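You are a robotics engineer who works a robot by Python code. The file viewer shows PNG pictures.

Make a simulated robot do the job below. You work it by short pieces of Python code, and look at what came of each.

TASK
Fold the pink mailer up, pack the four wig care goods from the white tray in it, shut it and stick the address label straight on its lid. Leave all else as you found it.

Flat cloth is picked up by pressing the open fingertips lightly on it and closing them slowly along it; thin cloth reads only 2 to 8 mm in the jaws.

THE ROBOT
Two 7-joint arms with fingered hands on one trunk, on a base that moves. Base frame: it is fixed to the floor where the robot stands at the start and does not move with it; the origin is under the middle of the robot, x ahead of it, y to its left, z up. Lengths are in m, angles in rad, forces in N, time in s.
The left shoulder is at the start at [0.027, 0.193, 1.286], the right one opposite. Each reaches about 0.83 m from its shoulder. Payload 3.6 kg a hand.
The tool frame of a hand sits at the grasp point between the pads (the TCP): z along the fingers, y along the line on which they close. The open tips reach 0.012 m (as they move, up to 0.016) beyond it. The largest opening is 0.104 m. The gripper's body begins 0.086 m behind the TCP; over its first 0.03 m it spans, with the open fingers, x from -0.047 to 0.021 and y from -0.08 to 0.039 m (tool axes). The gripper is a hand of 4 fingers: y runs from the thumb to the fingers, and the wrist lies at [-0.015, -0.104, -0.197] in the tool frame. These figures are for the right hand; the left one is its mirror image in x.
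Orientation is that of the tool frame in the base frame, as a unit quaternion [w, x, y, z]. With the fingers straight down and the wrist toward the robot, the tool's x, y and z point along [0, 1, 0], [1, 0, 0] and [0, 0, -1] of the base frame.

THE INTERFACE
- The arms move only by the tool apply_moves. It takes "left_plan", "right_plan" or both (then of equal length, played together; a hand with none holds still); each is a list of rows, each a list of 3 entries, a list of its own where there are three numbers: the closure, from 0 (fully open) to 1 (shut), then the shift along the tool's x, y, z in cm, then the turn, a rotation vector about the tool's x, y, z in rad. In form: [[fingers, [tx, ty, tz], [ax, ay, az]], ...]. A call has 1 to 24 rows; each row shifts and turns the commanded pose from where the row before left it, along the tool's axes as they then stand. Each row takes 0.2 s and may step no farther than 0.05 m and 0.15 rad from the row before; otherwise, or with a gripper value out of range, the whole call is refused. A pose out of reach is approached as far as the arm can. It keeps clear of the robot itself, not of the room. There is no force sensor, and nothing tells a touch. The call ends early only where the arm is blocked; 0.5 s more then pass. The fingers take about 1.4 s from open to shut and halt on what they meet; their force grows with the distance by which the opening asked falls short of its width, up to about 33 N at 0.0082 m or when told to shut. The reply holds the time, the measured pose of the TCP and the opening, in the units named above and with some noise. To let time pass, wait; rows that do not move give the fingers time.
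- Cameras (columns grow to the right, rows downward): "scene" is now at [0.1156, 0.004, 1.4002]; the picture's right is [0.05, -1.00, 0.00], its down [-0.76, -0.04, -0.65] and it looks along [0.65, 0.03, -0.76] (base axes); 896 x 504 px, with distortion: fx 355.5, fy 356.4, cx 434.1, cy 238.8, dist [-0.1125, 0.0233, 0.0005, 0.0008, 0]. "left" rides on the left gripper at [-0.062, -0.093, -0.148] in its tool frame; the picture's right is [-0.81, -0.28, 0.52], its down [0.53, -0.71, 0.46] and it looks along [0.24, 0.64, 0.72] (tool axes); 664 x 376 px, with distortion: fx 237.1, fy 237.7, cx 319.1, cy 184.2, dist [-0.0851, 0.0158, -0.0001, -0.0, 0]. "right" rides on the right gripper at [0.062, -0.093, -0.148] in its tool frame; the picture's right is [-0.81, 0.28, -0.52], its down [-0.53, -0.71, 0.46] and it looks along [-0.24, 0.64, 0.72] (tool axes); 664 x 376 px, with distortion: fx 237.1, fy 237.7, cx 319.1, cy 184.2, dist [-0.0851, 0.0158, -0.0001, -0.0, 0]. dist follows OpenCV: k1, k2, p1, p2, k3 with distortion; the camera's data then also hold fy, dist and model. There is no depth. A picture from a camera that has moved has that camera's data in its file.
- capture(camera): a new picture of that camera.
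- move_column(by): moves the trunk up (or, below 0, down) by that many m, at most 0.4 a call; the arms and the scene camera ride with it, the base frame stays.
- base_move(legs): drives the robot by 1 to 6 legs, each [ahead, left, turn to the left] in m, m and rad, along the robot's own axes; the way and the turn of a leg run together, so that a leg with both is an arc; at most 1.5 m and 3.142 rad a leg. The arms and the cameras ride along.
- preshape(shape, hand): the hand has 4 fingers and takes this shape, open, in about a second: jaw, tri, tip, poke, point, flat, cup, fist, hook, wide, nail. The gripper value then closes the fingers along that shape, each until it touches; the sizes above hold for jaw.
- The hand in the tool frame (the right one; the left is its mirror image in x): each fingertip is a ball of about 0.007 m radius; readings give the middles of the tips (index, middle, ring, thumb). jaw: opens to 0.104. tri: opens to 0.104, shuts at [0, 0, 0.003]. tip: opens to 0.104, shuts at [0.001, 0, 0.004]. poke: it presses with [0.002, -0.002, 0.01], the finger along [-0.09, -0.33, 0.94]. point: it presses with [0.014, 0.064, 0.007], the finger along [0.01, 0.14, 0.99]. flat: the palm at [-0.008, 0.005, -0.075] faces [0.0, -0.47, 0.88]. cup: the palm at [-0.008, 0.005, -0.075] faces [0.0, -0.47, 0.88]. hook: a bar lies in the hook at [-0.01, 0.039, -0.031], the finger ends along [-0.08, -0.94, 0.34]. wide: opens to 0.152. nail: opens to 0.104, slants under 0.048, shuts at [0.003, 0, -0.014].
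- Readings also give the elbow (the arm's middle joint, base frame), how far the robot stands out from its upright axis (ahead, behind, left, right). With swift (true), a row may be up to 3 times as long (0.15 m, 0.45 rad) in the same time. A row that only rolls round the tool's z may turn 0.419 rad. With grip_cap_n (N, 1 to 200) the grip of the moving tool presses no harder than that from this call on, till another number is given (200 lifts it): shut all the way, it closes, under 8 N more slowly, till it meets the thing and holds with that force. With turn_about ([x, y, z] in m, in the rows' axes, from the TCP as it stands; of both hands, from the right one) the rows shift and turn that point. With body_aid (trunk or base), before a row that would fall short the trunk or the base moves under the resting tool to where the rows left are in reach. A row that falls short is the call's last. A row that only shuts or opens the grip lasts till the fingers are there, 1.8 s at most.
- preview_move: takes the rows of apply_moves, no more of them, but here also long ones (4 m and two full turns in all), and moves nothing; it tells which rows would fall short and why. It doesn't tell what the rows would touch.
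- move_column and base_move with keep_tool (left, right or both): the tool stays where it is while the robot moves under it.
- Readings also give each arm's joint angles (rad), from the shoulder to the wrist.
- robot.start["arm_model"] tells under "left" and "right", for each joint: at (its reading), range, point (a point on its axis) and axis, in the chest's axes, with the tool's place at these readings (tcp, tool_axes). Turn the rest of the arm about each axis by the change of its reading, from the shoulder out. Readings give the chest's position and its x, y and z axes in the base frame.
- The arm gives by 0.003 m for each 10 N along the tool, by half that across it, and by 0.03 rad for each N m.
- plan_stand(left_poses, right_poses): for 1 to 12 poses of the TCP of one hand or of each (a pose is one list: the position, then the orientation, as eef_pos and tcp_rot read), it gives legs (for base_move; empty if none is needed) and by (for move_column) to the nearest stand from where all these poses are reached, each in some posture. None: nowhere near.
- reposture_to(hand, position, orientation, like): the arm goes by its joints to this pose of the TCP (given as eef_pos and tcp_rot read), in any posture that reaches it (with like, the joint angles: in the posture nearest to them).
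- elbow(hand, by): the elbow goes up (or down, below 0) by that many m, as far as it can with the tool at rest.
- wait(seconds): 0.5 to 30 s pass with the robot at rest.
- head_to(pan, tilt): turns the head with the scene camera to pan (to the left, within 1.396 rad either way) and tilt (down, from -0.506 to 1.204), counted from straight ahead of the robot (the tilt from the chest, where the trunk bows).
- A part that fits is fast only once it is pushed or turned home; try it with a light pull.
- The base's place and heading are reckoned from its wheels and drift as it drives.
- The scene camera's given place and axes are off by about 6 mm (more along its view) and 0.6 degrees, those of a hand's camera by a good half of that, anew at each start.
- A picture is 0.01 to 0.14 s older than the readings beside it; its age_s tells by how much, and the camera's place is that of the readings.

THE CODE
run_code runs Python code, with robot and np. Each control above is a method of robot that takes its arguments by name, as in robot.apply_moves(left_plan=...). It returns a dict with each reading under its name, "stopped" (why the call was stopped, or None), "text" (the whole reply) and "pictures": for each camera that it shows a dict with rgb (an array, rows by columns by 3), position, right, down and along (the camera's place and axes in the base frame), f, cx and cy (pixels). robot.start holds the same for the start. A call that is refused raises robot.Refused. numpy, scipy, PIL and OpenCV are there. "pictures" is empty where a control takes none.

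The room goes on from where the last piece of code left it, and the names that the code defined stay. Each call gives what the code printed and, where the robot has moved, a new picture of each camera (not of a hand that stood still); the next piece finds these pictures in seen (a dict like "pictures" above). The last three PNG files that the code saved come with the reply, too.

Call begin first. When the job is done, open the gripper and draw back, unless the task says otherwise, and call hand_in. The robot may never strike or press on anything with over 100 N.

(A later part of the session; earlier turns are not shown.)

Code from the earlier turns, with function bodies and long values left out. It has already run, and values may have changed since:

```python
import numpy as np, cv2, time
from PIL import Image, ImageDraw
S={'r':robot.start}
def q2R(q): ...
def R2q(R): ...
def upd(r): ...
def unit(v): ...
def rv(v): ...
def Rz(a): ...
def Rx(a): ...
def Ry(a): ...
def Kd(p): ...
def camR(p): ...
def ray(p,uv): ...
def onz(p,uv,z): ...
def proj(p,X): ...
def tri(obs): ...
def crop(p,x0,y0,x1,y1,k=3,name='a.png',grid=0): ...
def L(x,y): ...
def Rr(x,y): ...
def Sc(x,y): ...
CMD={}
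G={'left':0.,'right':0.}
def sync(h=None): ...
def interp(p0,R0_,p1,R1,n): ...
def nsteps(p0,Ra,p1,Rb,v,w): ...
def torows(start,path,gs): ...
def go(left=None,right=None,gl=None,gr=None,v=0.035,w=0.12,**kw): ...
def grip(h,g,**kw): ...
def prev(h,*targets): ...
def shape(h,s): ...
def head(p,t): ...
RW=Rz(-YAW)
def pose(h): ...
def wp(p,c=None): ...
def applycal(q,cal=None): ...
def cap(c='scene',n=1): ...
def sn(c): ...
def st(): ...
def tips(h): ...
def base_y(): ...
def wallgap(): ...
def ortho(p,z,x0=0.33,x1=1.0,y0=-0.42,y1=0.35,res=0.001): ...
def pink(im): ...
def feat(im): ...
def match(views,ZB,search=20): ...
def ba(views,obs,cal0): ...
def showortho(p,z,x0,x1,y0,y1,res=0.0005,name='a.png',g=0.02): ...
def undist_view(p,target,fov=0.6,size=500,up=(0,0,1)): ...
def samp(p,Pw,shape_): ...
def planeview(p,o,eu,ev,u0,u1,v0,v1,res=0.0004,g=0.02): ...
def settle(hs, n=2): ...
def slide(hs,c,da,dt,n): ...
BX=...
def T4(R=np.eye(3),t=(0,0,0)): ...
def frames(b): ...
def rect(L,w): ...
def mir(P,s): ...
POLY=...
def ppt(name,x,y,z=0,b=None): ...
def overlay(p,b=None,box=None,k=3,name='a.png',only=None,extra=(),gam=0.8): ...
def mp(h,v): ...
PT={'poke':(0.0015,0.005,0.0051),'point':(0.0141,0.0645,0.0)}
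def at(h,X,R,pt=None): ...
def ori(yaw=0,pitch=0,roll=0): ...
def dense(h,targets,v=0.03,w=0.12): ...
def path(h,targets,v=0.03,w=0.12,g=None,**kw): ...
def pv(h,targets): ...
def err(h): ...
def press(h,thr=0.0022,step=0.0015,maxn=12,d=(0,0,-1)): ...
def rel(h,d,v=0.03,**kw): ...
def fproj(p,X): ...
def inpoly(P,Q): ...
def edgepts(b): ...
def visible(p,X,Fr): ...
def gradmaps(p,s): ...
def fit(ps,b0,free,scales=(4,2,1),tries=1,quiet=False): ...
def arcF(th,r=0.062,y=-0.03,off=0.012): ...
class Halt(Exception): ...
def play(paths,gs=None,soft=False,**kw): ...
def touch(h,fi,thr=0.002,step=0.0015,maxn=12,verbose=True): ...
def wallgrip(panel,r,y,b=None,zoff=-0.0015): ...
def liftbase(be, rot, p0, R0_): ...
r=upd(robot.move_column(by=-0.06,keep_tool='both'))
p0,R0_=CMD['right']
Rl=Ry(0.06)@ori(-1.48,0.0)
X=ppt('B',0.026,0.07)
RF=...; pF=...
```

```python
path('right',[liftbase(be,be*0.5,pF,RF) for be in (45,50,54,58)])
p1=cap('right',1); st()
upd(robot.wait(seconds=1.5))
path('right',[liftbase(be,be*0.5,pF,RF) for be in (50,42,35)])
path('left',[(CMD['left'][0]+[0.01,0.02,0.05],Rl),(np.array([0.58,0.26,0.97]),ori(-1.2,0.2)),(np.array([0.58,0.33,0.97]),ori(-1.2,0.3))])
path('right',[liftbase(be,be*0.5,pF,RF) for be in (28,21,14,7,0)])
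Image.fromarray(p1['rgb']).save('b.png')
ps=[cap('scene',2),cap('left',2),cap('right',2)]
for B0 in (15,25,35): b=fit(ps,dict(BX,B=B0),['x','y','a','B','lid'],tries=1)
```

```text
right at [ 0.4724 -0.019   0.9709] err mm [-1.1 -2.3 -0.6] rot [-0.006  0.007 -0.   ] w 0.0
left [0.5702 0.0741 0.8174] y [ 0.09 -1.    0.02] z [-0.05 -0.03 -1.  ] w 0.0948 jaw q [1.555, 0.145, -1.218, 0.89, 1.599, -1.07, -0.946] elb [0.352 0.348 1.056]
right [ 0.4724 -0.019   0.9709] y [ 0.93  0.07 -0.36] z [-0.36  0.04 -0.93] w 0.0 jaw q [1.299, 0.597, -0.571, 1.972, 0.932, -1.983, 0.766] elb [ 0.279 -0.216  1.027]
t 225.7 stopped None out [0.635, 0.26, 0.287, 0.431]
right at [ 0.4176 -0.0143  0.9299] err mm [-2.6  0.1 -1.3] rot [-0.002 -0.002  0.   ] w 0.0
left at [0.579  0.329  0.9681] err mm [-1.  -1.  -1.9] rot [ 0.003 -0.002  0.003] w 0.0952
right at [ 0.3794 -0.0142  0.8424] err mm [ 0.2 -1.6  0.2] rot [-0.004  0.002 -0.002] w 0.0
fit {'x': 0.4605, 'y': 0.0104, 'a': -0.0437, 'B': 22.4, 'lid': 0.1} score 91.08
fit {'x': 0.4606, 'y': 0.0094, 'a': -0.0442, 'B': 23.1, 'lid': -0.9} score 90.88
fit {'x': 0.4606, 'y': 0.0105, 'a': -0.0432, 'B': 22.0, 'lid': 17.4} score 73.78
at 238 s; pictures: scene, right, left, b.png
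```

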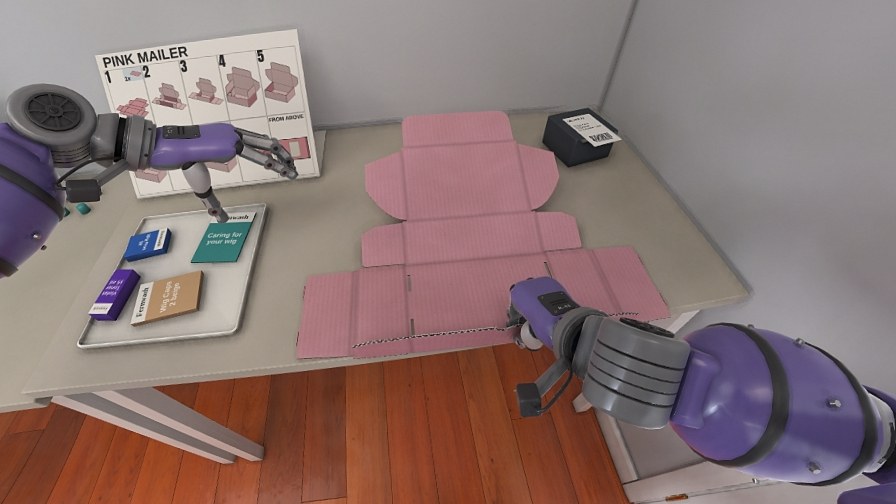

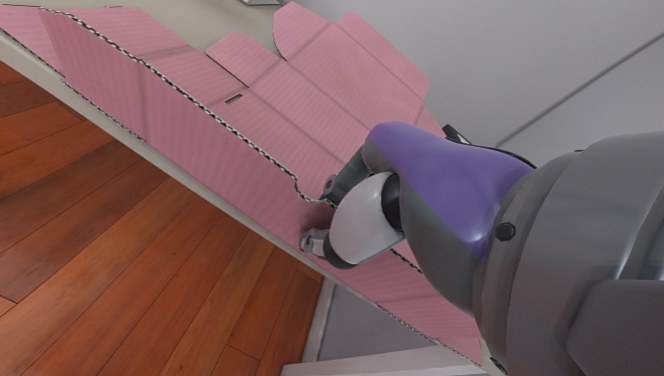

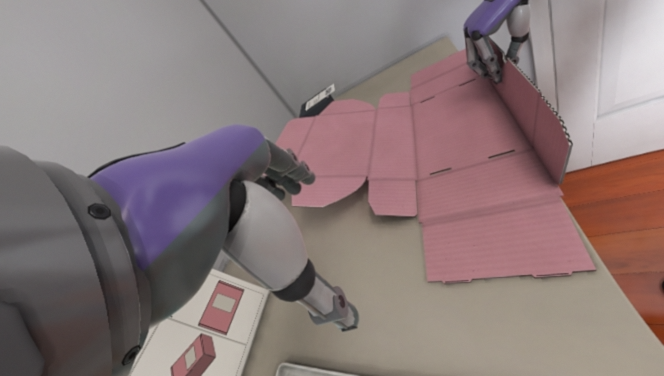

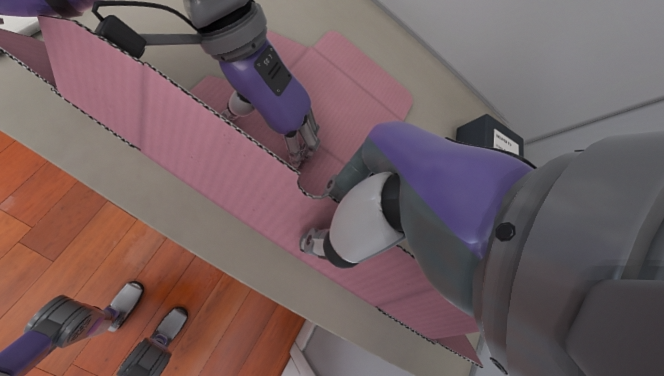

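```python
BX.update(x=0.4605,y=0.0102,a=-0.044,B=22.5,lid=0)
src12=r'''
def chain(P,r,n=4):
    out=[]
    for i in range(len(P)-1):
        for t in np.linspace(0,1,n,endpoint=False): out.append(np.r_[np.array(P[i])*(1-t)+np.array(P[i+1])*t,r[i]*(1-t)+r[i+1]*t])
    out.append(np.r_[P[-1],r[-1]]); return np.array(out)
KN={'i':(0.008,0.033,-0.078),'m':(-0.012,0.035,-0.078),'r':(-0.035,0.03,-0.08)}
CURL_M=[(-0.011,0.032,-0.029),(-0.01,0.003,-0.029),(-0.009,-0.005,-0.047)]; CURL_R=[(-0.03,0.022,-0.036),(-0.027,-0.002,-0.038),(-0.025,-0.008,-0.053)]
def handmodel(sh,g=0):
    L=lambda a,b:[tuple(np.array(x)*(1-g)+np.array(y)*g) for x,y in zip(a,b)]
    TH=lambda:L([(0.003,-0.03,-0.095),(0.002,-0.04,-0.045),(0,-0.056,-0.014),(0,-0.06,0.003)],[(0.003,-0.025,-0.09),(0.002,-0.023,-0.045),(0,-0.014,-0.012),(0,-0.007,0.004)])
    I=lambda:L([(0.007,0.049,-0.031),(0.006,0.058,-0.007),(0.006,0.059,0.005)],[(0.007,0.019,-0.03),(0.006,0.011,-0.005),(0.006,0.006,0.006)])
    if sh in('jaw','tri'):
        F={'i':I(),'m':L([(-0.011,0.063,-0.04),(-0.011,0.066,-0.012),(-0.011,0.059,0.005)],[(-0.011,0.033,-0.029),(-0.011,0.019,-0.005),(-0.011,0.006,0.005)]),
           'r':L([(-0.031,0.058,-0.04),(-0.029,0.063,-0.013),(-0.028,0.06,0.001)],[(-0.031,0.028,-0.032),(-0.029,0.017,-0.009),(-0.027,0.006,0.001)])}; T=TH()
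    elif sh=='tip': F={'i':I(),'m':CURL_M,'r':CURL_R}; T=TH()
    elif sh=='poke': F={'i':[(0.004,0.021,-0.03),(0.002,0.012,-0.005),(0.0015,0.005,0.006)],'m':CURL_M,'r':CURL_R}; T=[(0.003,-0.03,-0.095),(0.008,-0.04,-0.045),(0.01,-0.017,-0.021),(0.0105,0.0,-0.0387)]
    elif sh=='point': F={'i':[(0.011,0.058,-0.036),(0.013,0.066,-0.01),(0.014,0.064,0.002)],'m':CURL_M,'r':CURL_R}; T=[(0.003,-0.03,-0.095),(0.012,-0.012,-0.052),(0.017,0.018,-0.027),(0.019,0.033,-0.0276)]
    elif sh=='flat': F={'i':[(0.01,0.068,-0.048),(0.011,0.085,-0.03),(0.012,0.094,-0.021)],'m':[(-0.012,0.072,-0.046),(-0.012,0.092,-0.025),(-0.012,0.102,-0.015)],'r':[(-0.034,0.065,-0.045),(-0.033,0.082,-0.025),(-0.032,0.089,-0.015)]}; T=[(0.008,-0.03,-0.1),(0.028,0.005,-0.07),(0.038,0.04,-0.055),(0.043,0.057,-0.047)]
    elif sh=='hook': F={'i':[(0.008,0.06,-0.04),(0.008,0.05,-0.018),(0.008,0.034,-0.015)],'m':[(-0.011,0.066,-0.038),(-0.01,0.055,-0.014),(-0.01,0.038,-0.008)],'r':[(-0.033,0.06,-0.04),(-0.03,0.052,-0.018),(-0.029,0.035,-0.013)]}; T=[(0.008,-0.03,-0.1),(0.028,0.0,-0.068),(0.04,0.035,-0.05),(0.048,0.05,-0.042)]
    parts={}
    for k,P in F.items(): parts[k]=chain([KN[k]]+P[:2],[0.009,0.0085,0.0075])[:-1]; parts[k+'tip']=chain(P[1:],[0.0075,0.007],2)
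    parts['t']=chain(T[:3],[0.017,0.012,0.009])[:-1]; parts['ttip']=chain(T[2:],[0.009,0.007],2)
    parts['palm']=np.concatenate([chain([(x,0.025,-0.086),(x,-0.005,-0.098),(x*0.6-0.005,-0.045,-0.122)],[0.012,0.016,0.018]) for x in(0.008,-0.012,-0.034)])
    parts['wrist']=chain([(-0.015,-0.06,-0.14),(-0.015,-0.104,-0.197)],[0.035,0.05])
    parts['cam']=chain([(0.0,-0.08,-0.165),(0.066,-0.098,-0.158)],[0.01,0.022])
    return parts
def polydist(P,Q):
    P=np.array(P); d=np.full(len(Q),9.)
    for i in range(len(P)):
        a,b=P[i-1],P[i]; t=np.clip((Q[:,:2]-a)@(b-a)/((b-a)@(b-a)),0,1); d=np.minimum(d,np.linalg.norm(Q[:,:2]-a-t[:,None]*(b-a),axis=1))
    d[inpoly(P,Q)]=0
    return np.hypot(d,Q[:,2]+0.0015)-0.0015
def shoulder(h):
    r=S['r']; A=np.array(r['chest axes']).T
    return RW@(np.array(r['chest position'])+A@[0.02,0.1926 if h=='left' else -0.1926,0])
def reach(h,t): return float(np.linalg.norm(t[0]+t[1]@mp(h,(-0.015,-0.104,-0.197))-shoulder(h)))
def spheres(h,t,sh=None,g=None):
    sh=sh or S['r'][h+'_shape']; g=G[h] if g is None else g
    return {k:np.c_[(v[:,:3]*mp(h,(1,1,1)))@t[1].T+t[0],v[:,3]] for k,v in handmodel(sh,g).items()}
def clear(h,t,b=None,sh=None,g=None,thr=0.012,pr=True,other=None):
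    Fr=frames(b or BX); out=[]
    for k,v in spheres(h,t,sh,g).items():
        m=v[:,0]>0.389-v[:,3]
        if m.any(): out.append(((v[m,2]-v[m,3]).min()-0.799,k,'table'))
        for n,P in POLY.items():
            Mi=np.linalg.inv(Fr[n]); Q=v[:,:3]@Mi[:3,:3].T+Mi[:3,3]; out.append(((polydist(P,Q)-v[:,3]).min(),k,n))
        if other:
            for k2,v2 in spheres(*other).items(): out.append(((np.linalg.norm(v[:,None,:3]-v2[None,:,:3],axis=2)-v[:,3:]-v2[:,3]).min()-0.01,k,'O'+k2))
    out=sorted(out); s=' '.join('%s-%s:%.0f'%(k,n,d*1000) for d,k,n in out[:7] if d<thr)
    if pr: print(h[0],'reach %.3f'%reach(h,t),s)
    return out
def Rzy(z,y):
    z=unit(z); y=np.array(y,float); y=unit(y-z*(y@z)); return np.array([np.cross(y,z),y,z]).T
PT['jaw']=(0.006,0.059,0.003)
'''
open('h12.py','w').write(src12); exec(src12)
def lidpose(th,phi,d=0.165,yin=0.155,gap=0.012,tilt=0.35,fwd=0.15):
    b=dict(BX,B=th); X=ppt('lid',d-0.081,yin,-gap,b); ph=np.radians(phi)
    R=Rz(BX['a'])@Rzy([fwd,-1,-tilt],[np.sin(ph),0,-np.cos(ph)])
    return at('left',X,R,'jaw'),b
for th,phi in ((22.5,30),(22.5,45),(40,50),(60,60),(90,80),(110,90),(130,100)):
    t,b=lidpose(th,phi); print(th,phi,t[0],end=' '); clear('left',t,b,'jaw',0,0.02)
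```

```text
22.5 30 [0.6684 0.1384 0.8984] l reach 0.539 i-dL:-7 m-dL:-3 itip-dL:-3 r-dL:1 rtip-dL:4 mtip-dL:5
22.5 45 [0.6565 0.141  0.8873] l reach 0.518 i-dL:-7 itip-dL:-3 m-dL:0 r-dL:9 mtip-dL:9 rtip-dL:12
40 50 [0.6305 0.1432 0.9278] l reach 0.478 i-dL:-7 itip-dL:-3 m-dL:-1 r-dL:3 mtip-dL:6 rtip-dL:6
60 60 [0.5844 0.1476 0.9588] l reach 0.421 i-dL:-8 itip-dL:-2 m-dL:-2 r-dL:-0 rtip-dL:1 mtip-dL:3
90 80 [0.499  0.1573 0.968 ] l reach 0.345 i-dL:-9 rtip-dL:-3 r-dL:-1 itip-dL:-1 mtip-dL:-1 m-dL:-0
110 90 [0.4422 0.1631 0.9527] l reach 0.315 i-dL:-9 rtip-dL:-8 mtip-dL:-3 r-dL:-3 m-dL:0 itip-dL:0
130 100 [0.3925 0.1687 0.9187] l reach 0.317 rtip-dL:-7 mtip-dL:-6 i-dL:-4 r-dL:-3 m-dL:1 itip-dL:2
at 238 s; pictures: none, as the robot has not moved
```

```python
def lidpose(th,phi,d=0.17,yin=0.145,gap=0.012,tilt=None,g=0.45):
    b=dict(BX,B=th); X=ppt('lid',d-0.081,yin,-gap,b); ph=np.radians(phi)
    tilt=np.interp(phi,[30,100],[0,0.5]) if tilt is None else tilt
    R=Rz(BX['a'])@Rzy(np.array([0,-1,0])-tilt*np.array([np.cos(ph),0,np.sin(ph)]),[np.sin(ph),0,-np.cos(ph)])
    return at('left',X,R,(0.006,0.059-0.053*g,0.003)),b
seq=((22.5,35),(40,45),(60,60),(80,75),(100,90),(115,100),(130,110))
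for th,phi in seq:
    t,b=lidpose(th,phi); print(th,phi,t[0],end=' '); clear('left',t,b,'jaw',0.45,0.02)
t0,b=lidpose(22.5,35,yin=0.23,gap=0.02); t1,_=lidpose(22.5,35,gap=0.02)
clear('left',t0,b,'jaw',0.45,0.03); clear('left',t1,b,'jaw',0.45,0.03)
pv('left',[(t0[0]+[0,0.02,0.05],t0[1]),t0,t1]+[lidpose(*s)[0] for s in seq])
Rp=ori(BX['a'],0); Xp=ppt('base',-0.008,-0.06)
for th in (22,90,100,105): clear('right',(Xp+[0,0,0.012],Rp),dict(BX,B=th),'jaw',0.2,0.02,other=('left',lidpose(th,min(th,90))[0],'jaw',0.45))
```

```text
22.5 35 [0.6825 0.1488 0.8804] l reach 0.602 i-dL:0 itip-dL:2 mtip-dL:6 rtip-dL:10 m-dL:15 r-dL:16 r-table:19
40 45 [0.6549 0.1504 0.9219] l reach 0.560 i-dL:0 itip-dL:2 mtip-dL:3 rtip-dL:5 r-dL:12 m-dL:13
60 60 [0.6083 0.153  0.9553] l reach 0.499 i-dL:0 itip-dL:2 mtip-dL:2 rtip-dL:3 r-dL:9 m-dL:12
80 75 [0.5521 0.156  0.9708] l reach 0.430 rtip-dL:-0 mtip-dL:1 i-dL:1 itip-dL:2 r-dL:7 m-dL:11
100 90 [0.4932 0.159  0.9662] l reach 0.366 rtip-dL:-3 mtip-dL:-1 itip-dL:2 i-dL:3 r-dL:5 m-dL:10
115 100 [0.4512 0.1611 0.9501] l reach 0.332 rtip-dL:-5 mtip-dL:-2 itip-dL:2 r-dL:3 i-dL:4 m-dL:10
130 110 [0.4144 0.1627 0.9231] l reach 0.327 rtip-dL:-7 mtip-dL:-4 r-dL:1 itip-dL:2 i-dL:5 m-dL:9
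l reach 0.620 r-table:12 rtip-table:15 m-table:19 mtip-table:24 palm-table:24
l reach 0.608 i-dL:8 itip-dL:10 r-table:12 mtip-dL:14 rtip-table:15 rtip-dL:18 m-table:19
left left hand would fall short: row 1, 2, 3 (row 1: the arm is stretched; short by 0.013 m and 0.209 rad; another posture of the arm reaches the last pose; with body_aid the robot looks for a place from which the rows are in reach)
r reach 0.331 itip-base:-0 mtip-base:0 itip-table:2 ttip-base:2 mtip-table:2 ttip-table:4 rtip-base:4
r reach 0.331 itip-base:-0 mtip-base:0 itip-table:2 ttip-base:2 mtip-table:2 ttip-table:4 rtip-base:4
r reach 0.331 itip-base:-0 mtip-base:0 itip-table:2 ttip-base:2 mtip-table:2 ttip-table:4 rtip-base:4
r reach 0.331 itip-base:-0 mtip-base:0 itip-table:2 ttip-base:2 mtip-table:2 ttip-table:4 rtip-base:4
at 240 s; pictures: scene
```

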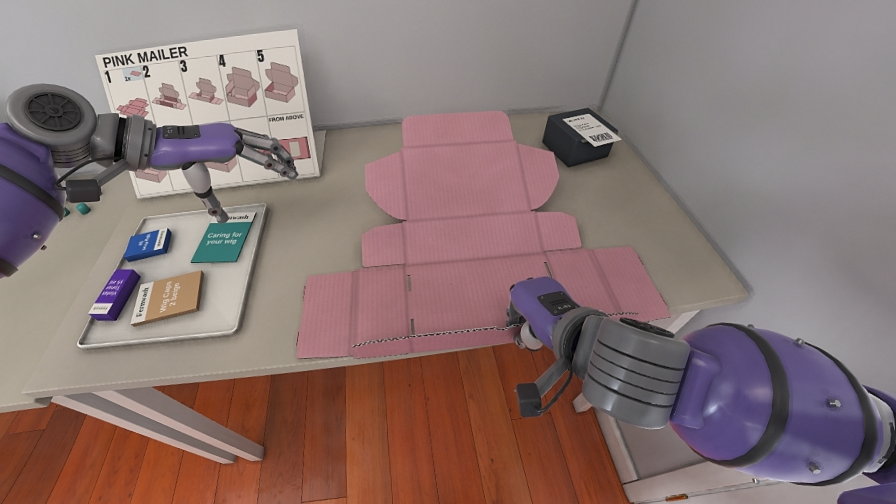

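```python
seq=((22.5,35,-0.25),(40,45,-0.1),(60,60,0.1),(80,75,0.3),(100,90,0.4),(115,98,0.5),(130,105,0.5))
LP=lambda th,phi,tilt,**k: lidpose(th,phi,d=0.165,tilt=tilt,**k)
for s in seq:
    t,b=LP(*s); print(s,t[0],end=' '); clear('left',t,b,'jaw',0.45,0.02)
t0,b=LP(*seq[0],yin=0.215,gap=0.018); t1,_=LP(*seq[0],gap=0.018)
clear('left',t0,b,'jaw',0.45,0.03); clear('left',t1,b,'jaw',0.45,0.03)
tpre=(t0[0]+[-0.02,0.02,0.06],t0[1])
pv('left',[tpre,t0,t1]+[LP(*s)[0] for s in seq])
for t in dense('left',[tpre],0.03,0.2): clear('left',t,BX,'jaw',0.45,0.03)
```

```text
(22.5, 35, -0.25) [0.6772 0.1473 0.8781] l reach 0.570 itip-dL:2 i-dL:2 mtip-dL:5 rtip-dL:10 r-table:12 palm-table:16 m-dL:16
(40, 45, -0.1) [0.6506 0.1494 0.9183] l reach 0.541 i-dL:1 itip-dL:2 mtip-dL:3 rtip-dL:5 r-dL:12 m-dL:14
(60, 60, 0.1) [0.6055 0.1525 0.9506] l reach 0.494 i-dL:1 itip-dL:2 mtip-dL:2 rtip-dL:3 r-dL:9 m-dL:12
(80, 75, 0.3) [0.5513 0.1559 0.9658] l reach 0.432 rtip-dL:-0 mtip-dL:1 i-dL:1 itip-dL:2 r-dL:6 m-dL:11
(100, 90, 0.4) [0.4941 0.1589 0.9611] l reach 0.371 rtip-dL:-3 mtip-dL:-1 itip-dL:2 i-dL:3 r-dL:4 m-dL:10
(115, 98, 0.5) [0.453  0.161  0.9467] l reach 0.334 rtip-dL:-6 mtip-dL:-3 itip-dL:2 r-dL:2 i-dL:5 m-dL:10
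(130, 105, 0.5) [0.4164 0.1627 0.9221] l reach 0.324 rtip-dL:-7 mtip-dL:-5 r-dL:-1 itip-dL:2 i-dL:5 m-dL:8
l reach 0.583 r-table:6 palm-table:10 m-table:14 rtip-table:14 mtip-dL:22 mtip-table:22 itip-dL:22
l reach 0.575 r-table:6 itip-dL:8 i-dL:8 palm-table:10 mtip-dL:11 m-table:14 rtip-table:14
left every row is in reach
l reach 0.512 
l reach 0.525 
l reach 0.537 
l reach 0.546 
l reach 0.554 
l reach 0.559 
l reach 0.562 
l reach 0.563 
l reach 0.562 
l reach 0.559 
l reach 0.555 
l reach 0.549 
l reach 0.543
at 242 s; pictures: scene
```

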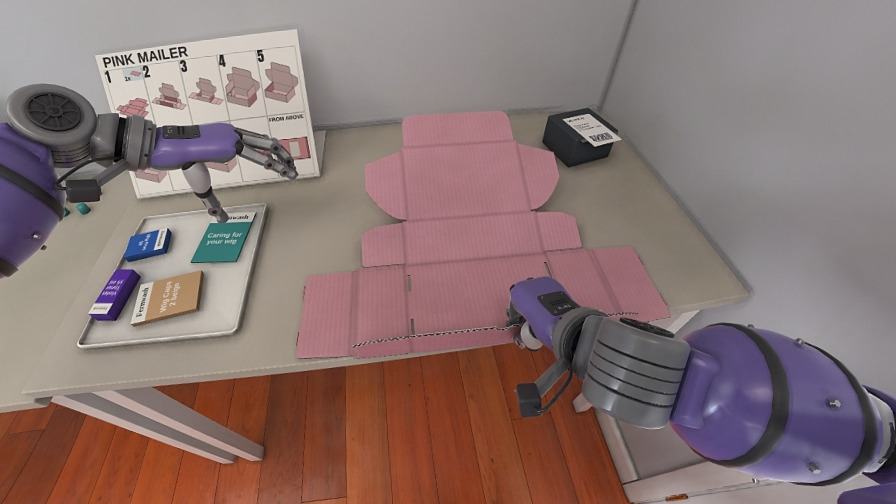

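```python
seq=((22.5,30,-0.25),)+seq[1:]
t0,b=LP(*seq[0],yin=0.21,gap=0.016); t1,_=LP(*seq[0],gap=0.016)
clear('left',t0,b,'jaw',0.45,0.03); clear('left',t1,b,'jaw',0.45,0.03)
tpre=(t0[0]+[-0.02,0.02,0.06],t0[1])
assert pv('left',[tpre,t0,t1])
path('left',[tpre],g=0.45,chunk=6); st()
path('left',[t0],v=0.015); print(tips('left'))
```

```text
l reach 0.582 r-table:11 mtip-dL:16 m-table:17 palm-table:17 itip-dL:17 rtip-table:18 rtip-dL:22
l reach 0.574 i-dL:6 itip-dL:6 mtip-dL:8 rtip-dL:11 r-table:11 m-table:17 palm-table:17
left every row is in reach
left at [0.6648 0.2323 0.9351] err mm [ 0.8  0.2 -1.4] rot [-0.002  0.003  0.003] w 0.0566
left [0.6648 0.2323 0.9351] y [ 0.5  -0.02 -0.87] z [ 0.17 -0.98  0.12] w 0.0566 jaw q [1.447, 0.665, -1.131, 1.091, 2.236, -0.724, 1.271] elb [0.292 0.499 1.051]
right [ 0.3796 -0.0142  0.8421] y [0.99 0.07 0.14] z [ 0.14  0.02 -0.99] w 0.0 jaw q [0.682, 0.967, -0.885, 2.494, 0.049, -1.368, 1.145] elb [ 0.125 -0.3    1.002]
t 251.3 stopped None out [0.7, 0.26, 0.436, 0.509]
left at [0.6845 0.2115 0.8756] err mm [ 0.6 -0.6 -0.9] rot [-0.001  0.001 -0.001] w 0.0566
[[0.708  0.2078 0.8488]
 [0.6932 0.2042 0.839 ]
 [0.6799 0.2057 0.8308]
 [0.6665 0.2096 0.9073]]
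at 253 s; pictures: scene, left
```

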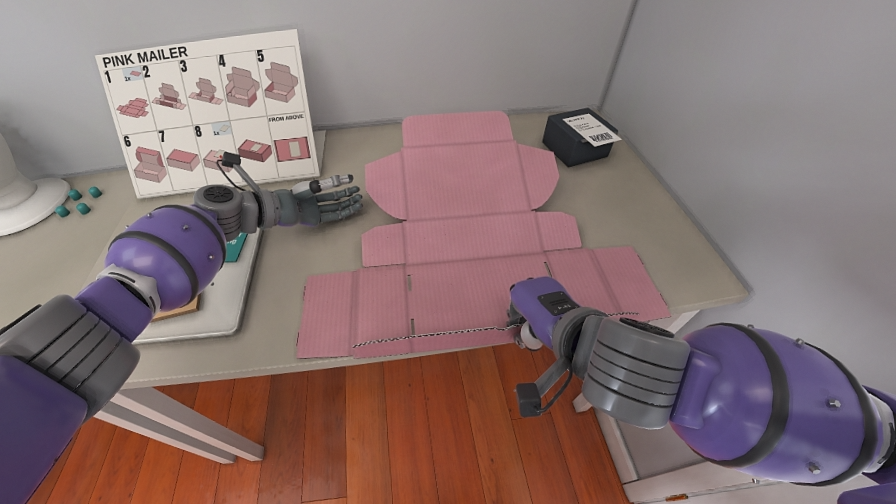

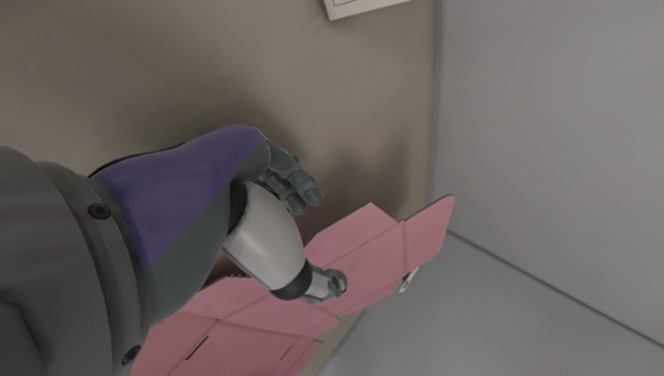

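```python
path('left',[t1,LP(*seq[0],gap=0.011)[0]],v=0.015)
grip('right',0.45,grip_cap_n=200)
rel('right',[0.0,0,0.062],v=0.02)
r=upd(robot.elbow(hand='right',by=-0.06)); print(RW@r['right_elbow'],wallgap())
path('right',[(Xp+[0,0,0.105],Rp)],g=0.2,chunk=3); print(wallgap())
path('right',[(Xp+[0,0,0.02],Rp)],chunk=3); press('right',thr=0.005); print(wallgap())
```

```text
left at [0.6806 0.1466 0.8789] err mm [ 1.5 -0.6 -2.2] rot [-0.    -0.     0.001] w 0.0566
right at [ 0.3777 -0.0143  0.8412] err mm [-1.5 -1.7 -1. ] rot [-0.002  0.006 -0.002] w 0.0561
STOPPED None | ['right hand out of reach, approached as far as the arm can: row 1 (row 1: joint 4 at its end (1 is at the shoulder); short by 0.008 m and 0.0 rad)']
right [ 0.3783 -0.0134  0.8499]
Traceback (most recent call last):
  File "code49", line 4, in <module>
    rel('right',[0.0,0,0.062],v=0.02)
    ~~~^^^^^^^^^^^^^^^^^^^^^^^^^^^^^^
  File "code35", line 6, in play
    if not ok and not soft: raise Halt()
                            ^^^^^^^^^^^^
Halt
at 257 s; pictures: scene, right, left
```

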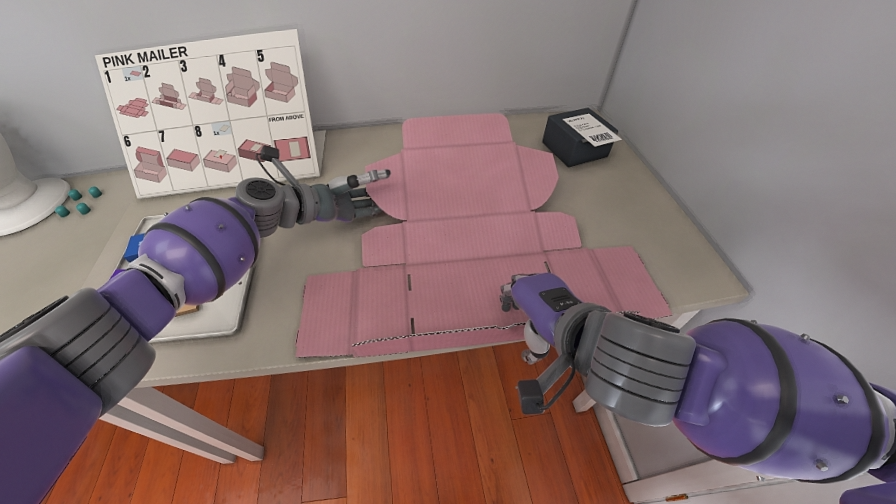

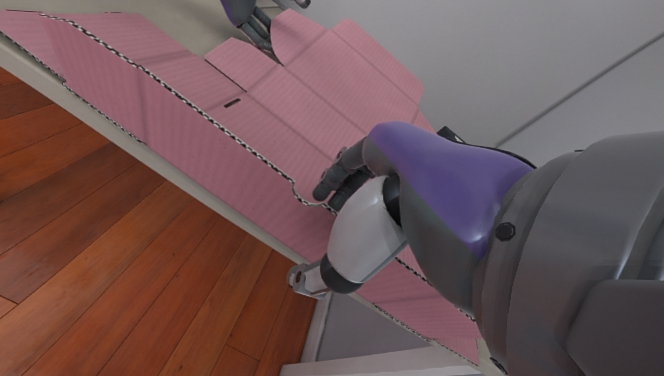

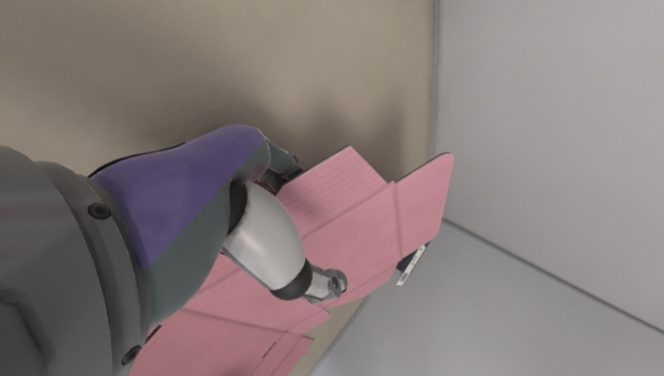

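```python
T=[(np.array([0.384,-0.014,0.87]),ori(0.05,0.02)),(np.array([0.388,-0.016,0.905]),ori(0.03,-0.1)),(Xp+[0,0,0.105],Rp)]
print([round(reach('right',t),3) for t in T]); assert pv('right',T)
path('right',T[:2],chunk=3); print(wallgap())
path('right',T[2:],g=0.2,chunk=3); print(wallgap())
r=upd(robot.elbow(hand='right',by=-0.04)); print(RW@r['right_elbow'],wallgap()); sync('right')
path('right',[(Xp+[0,0,0.02],Rp)],chunk=3); press('right',thr=0.005); print(wallgap())
```

```text
[0.245, 0.252, 0.293]
right every row is in reach
right at [ 0.3889 -0.0153  0.9057] err mm [0.9 0.7 0.7] rot [ 0.001 -0.006  0.003] w 0.0567
0.10854707591513885
right at [ 0.4508 -0.0501  0.9083] err mm [ 0.9 -0.7  2.3] rot [ 0.001 -0.002  0.002] w 0.082
0.10054707591513884
[ 0.1753 -0.2645  0.9772] 0.12654707591513886
right at [ 0.4506 -0.049   0.8192] err mm [ 0.7  0.4 -1.8] rot [ 0.    -0.    -0.005] w 0.082
right at [ 0.4516 -0.0488  0.8128] err mm [1.7 0.6 5.3] rot [-0.002 -0.018 -0.008] w 0.083
right press cmd [ 0.4499 -0.0494  0.8075] err [1.7 0.6 5.3] tips z [0.8095 0.8095 0.8143 0.809 ] n 9
0.13254707591513876
at 265 s; pictures: scene, right
```

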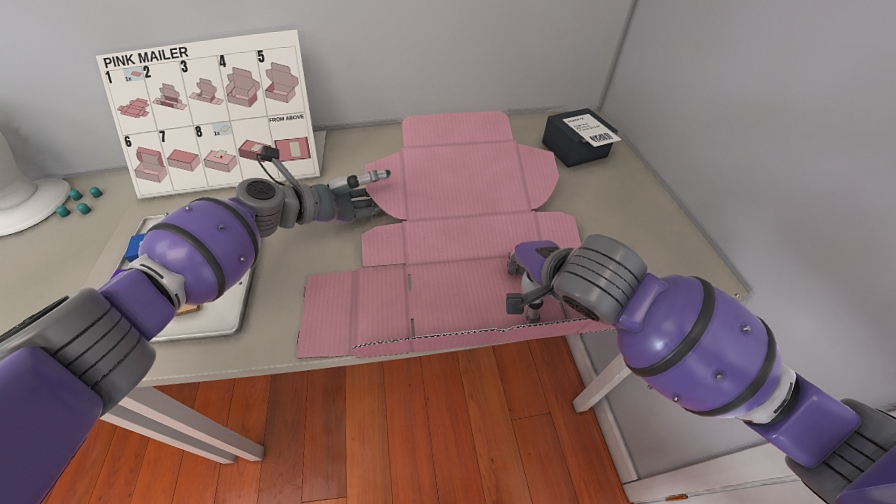

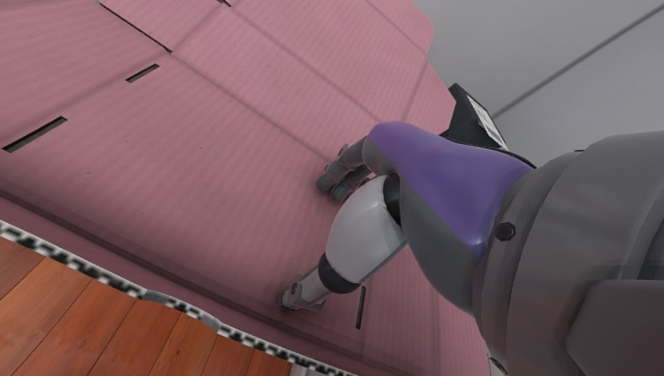

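```python
SQ=np.array(seq)
def LPi(th,**k): return LP(th,np.interp(th,SQ[:,0],SQ[:,1]),np.interp(th,SQ[:,0],SQ[:,2]),**k)[0]
T=[LPi(th) for th in range(28,81,4)]
assert pv('left',T)
path('left',T)
ps=[cap('scene',2),cap('left',2),cap('right',2)]
b=fit(ps,dict(BX,B=72,lid=3,dL=5),['x','y','a','B','lid','dL'],tries=3)
overlay(ps[0],b,k=2.5)
for th in (105,110,115,120): clear('right',pose('right'),dict(BX,B=th,x=b['x'],y=b['y'],a=b['a']),thr=0.02) if 0 else print(th,[(round(d*1000),k,n) for d,k,n in clear('right',pose('right'),dict(BX,B=th),pr=False) if n in('B','lid','tuck')][:3])
```

```text
left every row is in reach
left at [0.5517 0.156  0.9636] err mm [ 0.4  0.  -2.2] rot [0.001 0.001 0.001] w 0.0561
fit {'x': 0.4621, 'y': 0.0069, 'a': -0.0375, 'B': 74.0, 'lid': 7.7, 'dL': 8.2} score 54.99
a.png box (272, 44, 695, 384) k 2.5
105 [(7, 'm', 'B'), (11, 'r', 'B'), (12, 'm', 'lid')]
110 [(2, 'm', 'B'), (5, 'm', 'lid'), (6, 'r', 'B')]
115 [(-3, 'm', 'B'), (-2, 'm', 'lid'), (1, 'r', 'B')]
120 [(-9, 'm', 'lid'), (-9, 'm', 'B'), (-8, 'i', 'lid')]
at 269 s; pictures: scene, left, a.png
```

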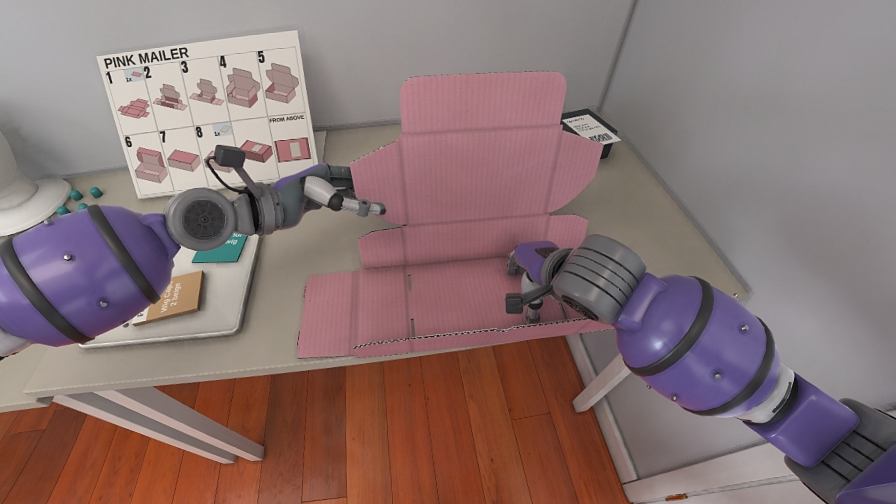

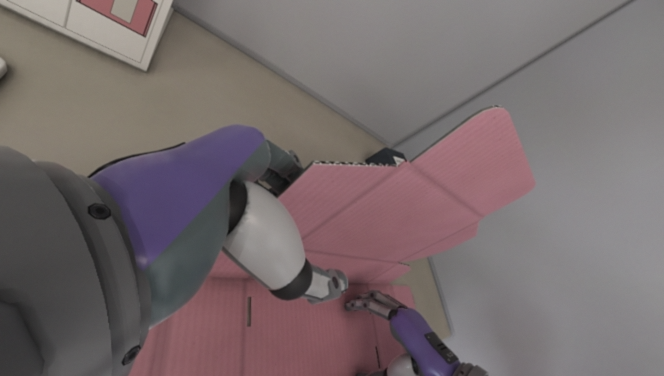

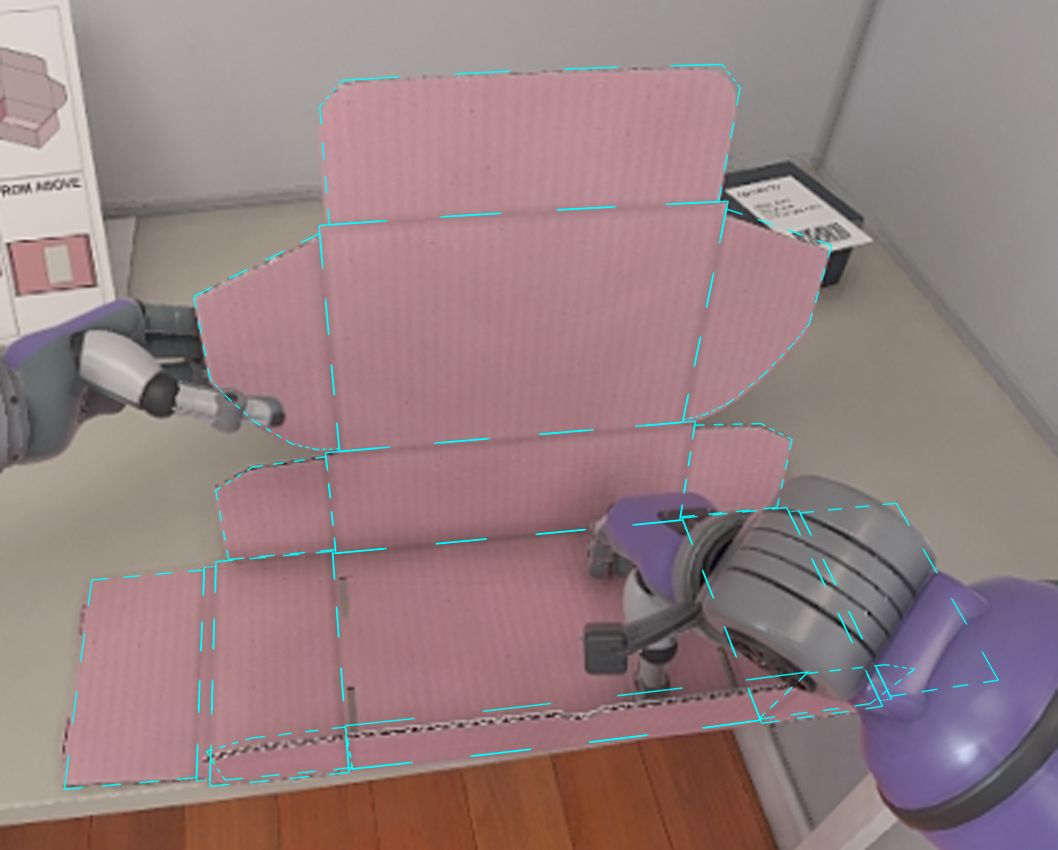

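```python
BX.update(x=b['x'],y=b['y'],a=b['a'])
path('left',[LPi(th) for th in range(84,109,4)])
ps=[cap('scene',2),cap('left',2),cap('right',2)]
b=fit(ps,dict(BX,B=101,lid=9,dL=8),['x','y','a','B','lid','dL'],tries=3)
path('left',[LPi(th) for th in range(104,67,-4)])
ps=[cap('scene',2),cap('left',2),cap('right',2)]
b=fit(ps,dict(b,B=72,lid=2,dL=2),['x','y','a','B','lid','dL'],tries=3)
overlay(ps[0],b,k=2.5)
```

```text
left at [0.4715 0.1559 0.9543] err mm [-0.9 -0.9 -0.5] rot [0.004 0.    0.004] w 0.0564
fit {'x': 0.4619, 'y': 0.0064, 'a': -0.0393, 'B': 106.2, 'lid': 3.2, 'dL': 7.4} score 55.06
left at [0.5867 0.153  0.9586] err mm [ 1.5  1.6 -0.3] rot [-0.002 -0.001  0.001] w 0.056
fit {'x': 0.4619, 'y': 0.0064, 'a': -0.0353, 'B': 66.8, 'lid': -0.1, 'dL': 1.6} score 56.51
a.png box (272, 38, 696, 384) k 2.5
at 274 s; pictures: scene, left, a.png
```

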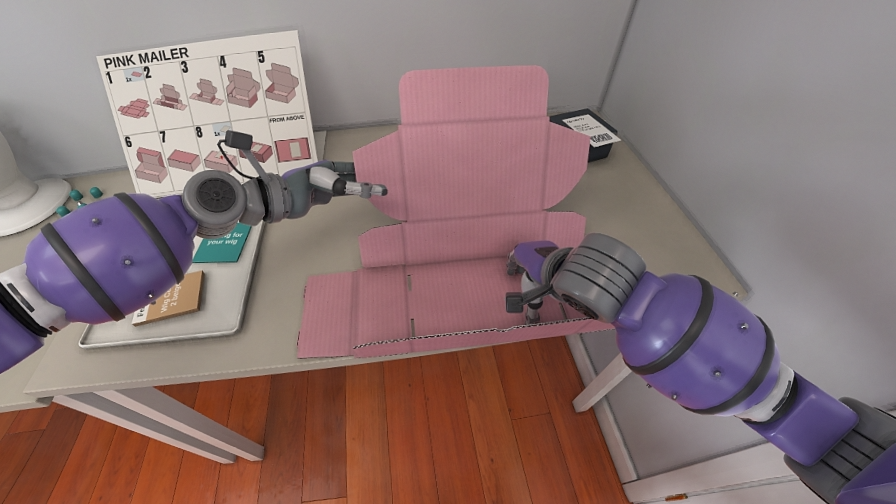

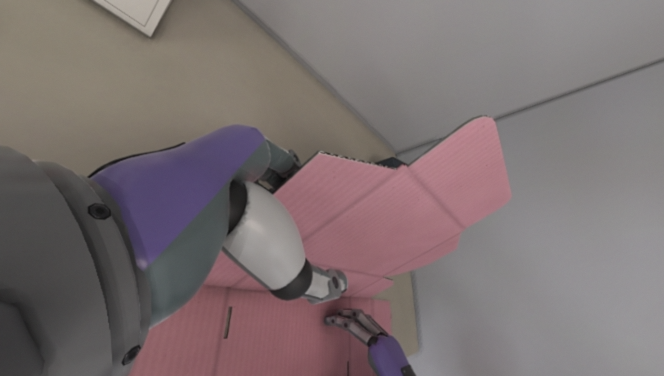

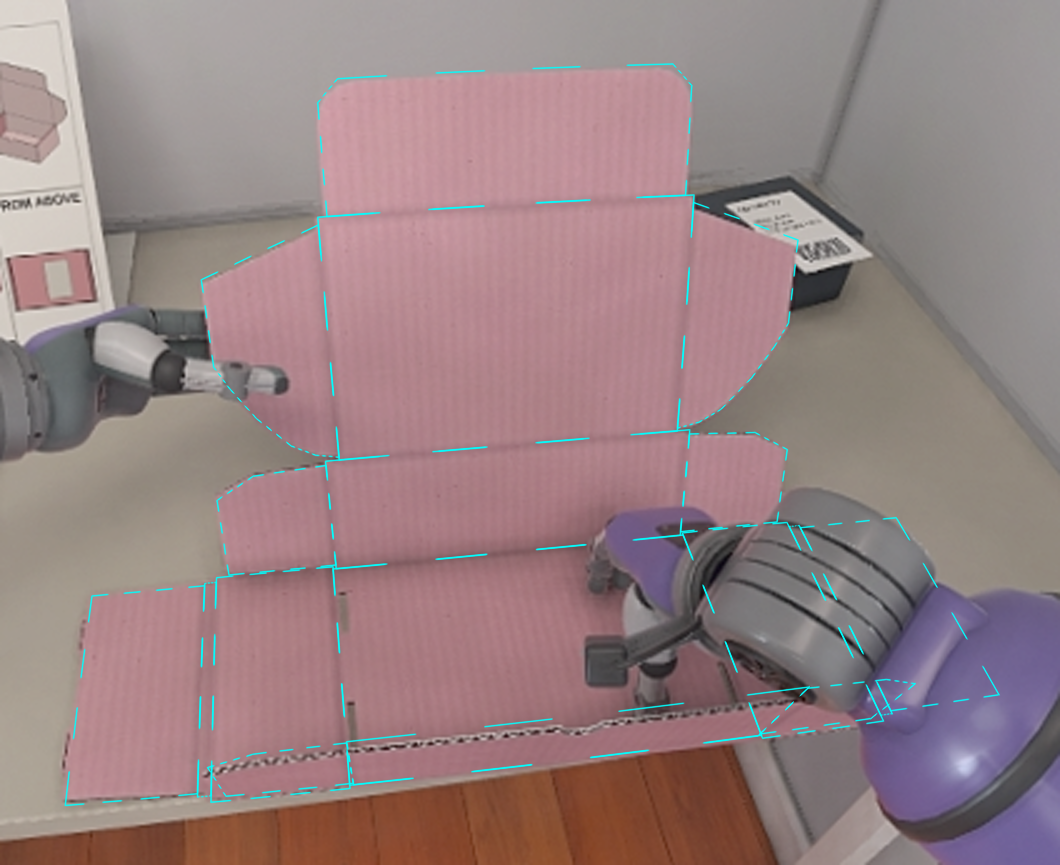

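```python
BX.update(b); BX['dL']=0
Rp2=ori(0.25,0); Xp2=ppt('base',0.018,-0.25)
for th in (120,135,145): print(th,[(round(d*1000),k,n) for d,k,n in clear('right',(Xp2+[0,0,0.012],Rp2),dict(BX,B=th,lid=6),'jaw',0.3,pr=False) if n in('B','lid','tuck','dR','eBR','eFR')][:4])
T=[(Xp+[0,0,0.10],Rp),(Xp2+[0,0.0,0.10],ori(0.0,0)),(Xp2+[0,0,0.03],Rp2)]
assert pv('right',T)
path('right',T[:1]); 
path('right',T[1:2],g=0.3,chunk=2); print(wallgap(),RW@S['r']['right_elbow'])
path('right',T[2:],chunk=1); print(wallgap(),RW@S['r']['right_elbow'])
path('right',[(Xp2+[0,0,0.018],Rp2)]); press('right',thr=0.005); print(wallgap())
```

```text
120 [(25, 'i', 'eBR'), (27, 'itip', 'eBR'), (39, 'm', 'eBR'), (40, 'mtip', 'eBR')]
135 [(25, 'cam', 'dR'), (25, 'i', 'eBR'), (26, 'itip', 'eBR'), (40, 'mtip', 'eBR')]
145 [(25, 'itip', 'eBR'), (26, 'i', 'eBR'), (41, 'mtip', 'eBR'), (42, 'm', 'eBR')]
right every row is in reach
right at [ 0.4507 -0.0479  0.8992] err mm [ 0.8  1.5 -1.8] rot [-0.002 -0.001 -0.005] w 0.0819
right at [ 0.4709 -0.2436  0.8998] err mm [-0.1  0.5 -1.2] rot [-0.001  0.002 -0.009] w 0.072
0.04345088789721213 [ 0.0899 -0.3454  1.0685]
right at [ 0.4727 -0.2428  0.8294] err mm [ 1.7  1.2 -1.6] rot [-0.001 -0.001 -0.011] w 0.072
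0.05445088789721214 [ 0.0898 -0.337   1.0522]
right at [ 0.4718 -0.2433  0.8175] err mm [ 0.7  0.7 -1.5] rot [-0.001 -0.004 -0.001] w 0.072
right at [ 0.4722 -0.2429  0.8145] err mm [1.1 1.1 4.5] rot [-0.003 -0.011 -0.001] w 0.0716
right at [ 0.4735 -0.2431  0.814 ] err mm [2.4 0.9 5.5] rot [-0.004 -0.01  -0.001] w 0.0745
right press cmd [ 0.4711 -0.244   0.8085] err [2.4 0.9 5.5] tips z [0.8104 0.8108 0.8151 0.81  ] n 7
0.0595470759151388
at 284 s; pictures: scene, right
```

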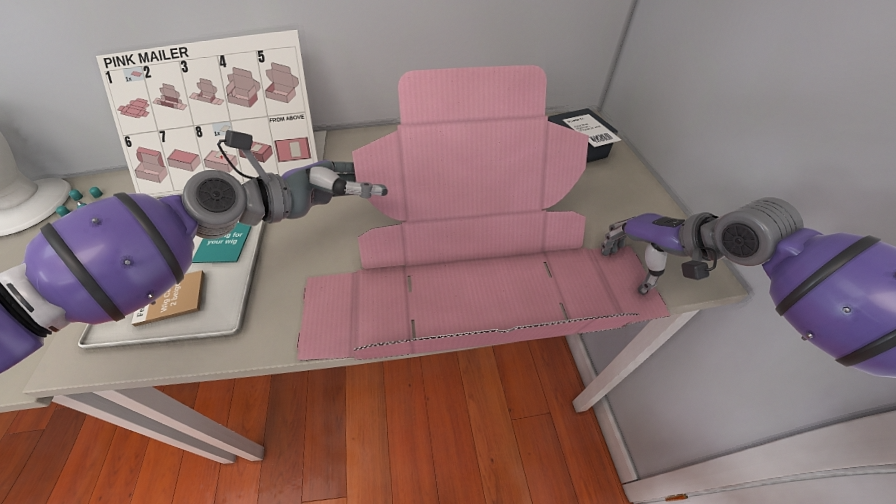

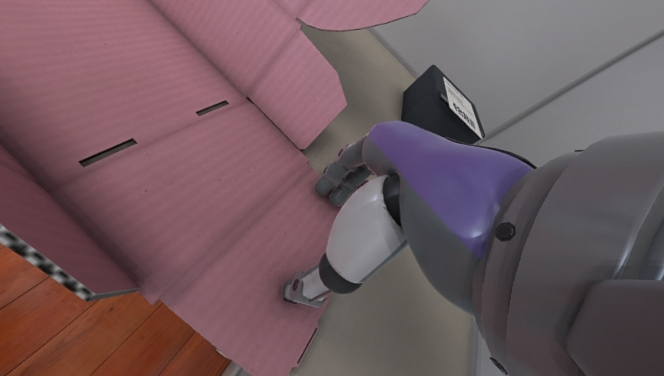

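```python
SQ=np.array(seq[:-1]+((130,108,0.55),(145,118,0.6)))
for th in (120,130,138,145):
    print(th,[(round(d*1000),k,n) for d,k,n in clear('left',LPi(th),dict(BX,B=th),pr=False) if n in('F','eFL','table','sL','iL')][:4],reach('left',LPi(th)))
T=[LPi(th) for th in range(72,137,4)]
assert pv('left',T)
path('left',T[:10])
ps=[cap('scene',1),cap('left',1),cap('right',1)]
b=fit(ps,dict(BX,B=105,lid=5,dL=8),['x','y','a','B','lid'],tries=2)
```

```text
120 [(53, 'ttip', 'eFL'), (55, 'ttip', 'F'), (61, 't', 'eFL'), (70, 't', 'F')] 0.32692370782829294
130 [(24, 'ttip', 'eFL'), (29, 'ttip', 'F'), (33, 't', 'eFL'), (49, 't', 'F')] 0.3214470331412706
138 [(5, 'ttip', 'eFL'), (16, 't', 'eFL'), (18, 'ttip', 'F'), (39, 't', 'F')] 0.3254895493187521
145 [(11, 'ttip', 'eFL'), (14, 't', 'eFL'), (23, 'ttip', 'F'), (40, 't', 'F')] 0.3351754908172832
left every row is in reach
left at [0.4741 0.1559 0.9527] err mm [ 2.1 -0.5 -2.1] rot [-0.004  0.002 -0.001] w 0.0571
fit {'x': 0.4564, 'y': 0.0081, 'a': -0.018, 'B': 102.9, 'lid': 3.3} score 65.06
at 287 s; pictures: scene, right, left
```

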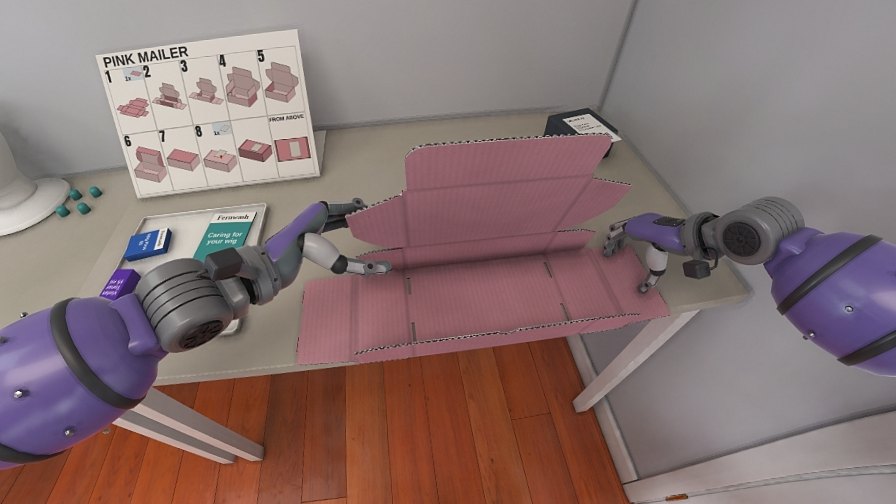

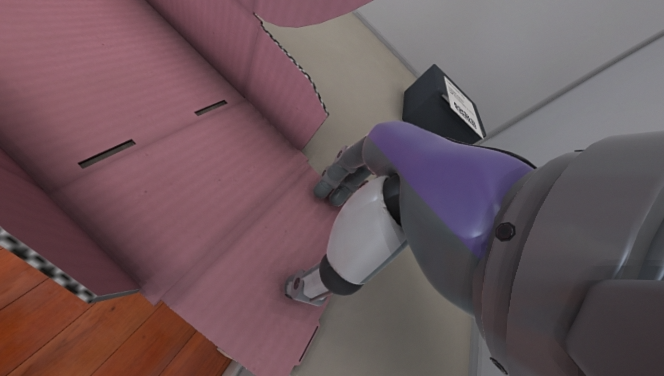

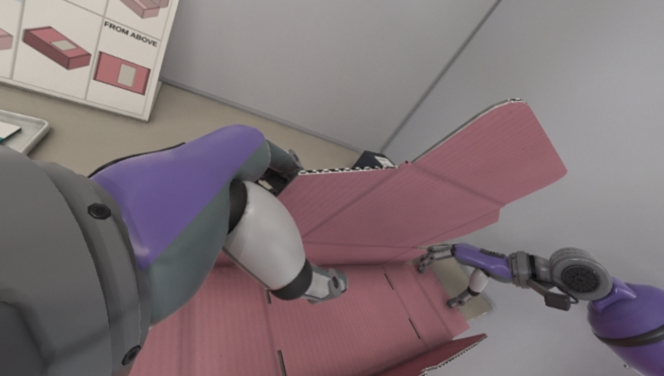

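```python
BX.update(x=b['x'],y=b['y'],a=b['a'])
play({'left':[LPi(110,g=0.55),LPi(110,g=0.65),LPi(110,g=0.75),LPi(110,g=0.75)]},{'left':[0.55,0.65,0.75,0.75]})
for th in (130,138,145):
    print(th,[(round(d*1000),k,n) for d,k,n in clear('left',LPi(th,g=0.75),dict(BX,B=th),pr=False) if n in('F','eFL','table','sL','iL')][:4],reach('left',LPi(th)))
path('left',[LPi(th,g=0.75) for th in range(114,143,4)])
ps=[cap('scene',1),cap('left',1),cap('right',1)]; pa=ps
b=fit(ps,dict(BX,B=138,lid=4,dL=8),['x','y','a','B','lid'],tries=2)
path('left',[LPi(th,g=0.75) for th in range(138,89,-4)])
ps=[cap('scene',1),cap('left',1),cap('right',1)]
b2=fit(ps,dict(b,B=90,lid=2,dL=2),['x','y','a','B','lid','dL'],tries=3)
overlay(pa[0],b,k=2,name='b.png')
```

```text
left at [0.4754 0.1587 0.954 ] err mm [ 1.1  0.7 -0.2] rot [ 0.003 -0.002 -0.002] w 0.0266
130 [(47, 'ttip', 'eFL'), (49, 't', 'eFL'), (50, 'ttip', 'F'), (61, 't', 'F')] 0.31240759144760577
138 [(22, 'ttip', 'eFL'), (25, 't', 'eFL'), (29, 'ttip', 'F'), (44, 't', 'F')] 0.31722028256631
145 [(1, 'ttip', 'eFL'), (5, 't', 'eFL'), (18, 'ttip', 'F'), (35, 't', 'F')] 0.32761406922729525
left at [0.4011 0.1589 0.8992] err mm [ 1.3 -0.9 -1.2] rot [ 0.001 -0.006  0.002] w 0.0243
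fit {'x': 0.4533, 'y': 0.0072, 'a': -0.0, 'B': 134.9, 'lid': 8.3} score 54.13
left at [0.53   0.1558 0.9623] err mm [-0.5 -0.8 -1.6] rot [ 0.002 -0.001  0.003] w 0.0238
fit {'x': 0.4534, 'y': 0.008, 'a': -0.0029, 'B': 92.7, 'lid': 1.4, 'dL': 3.0} score 62.41
b.png box (272, 218, 697, 397) k 2
at 294 s; pictures: scene, left, b.png
```

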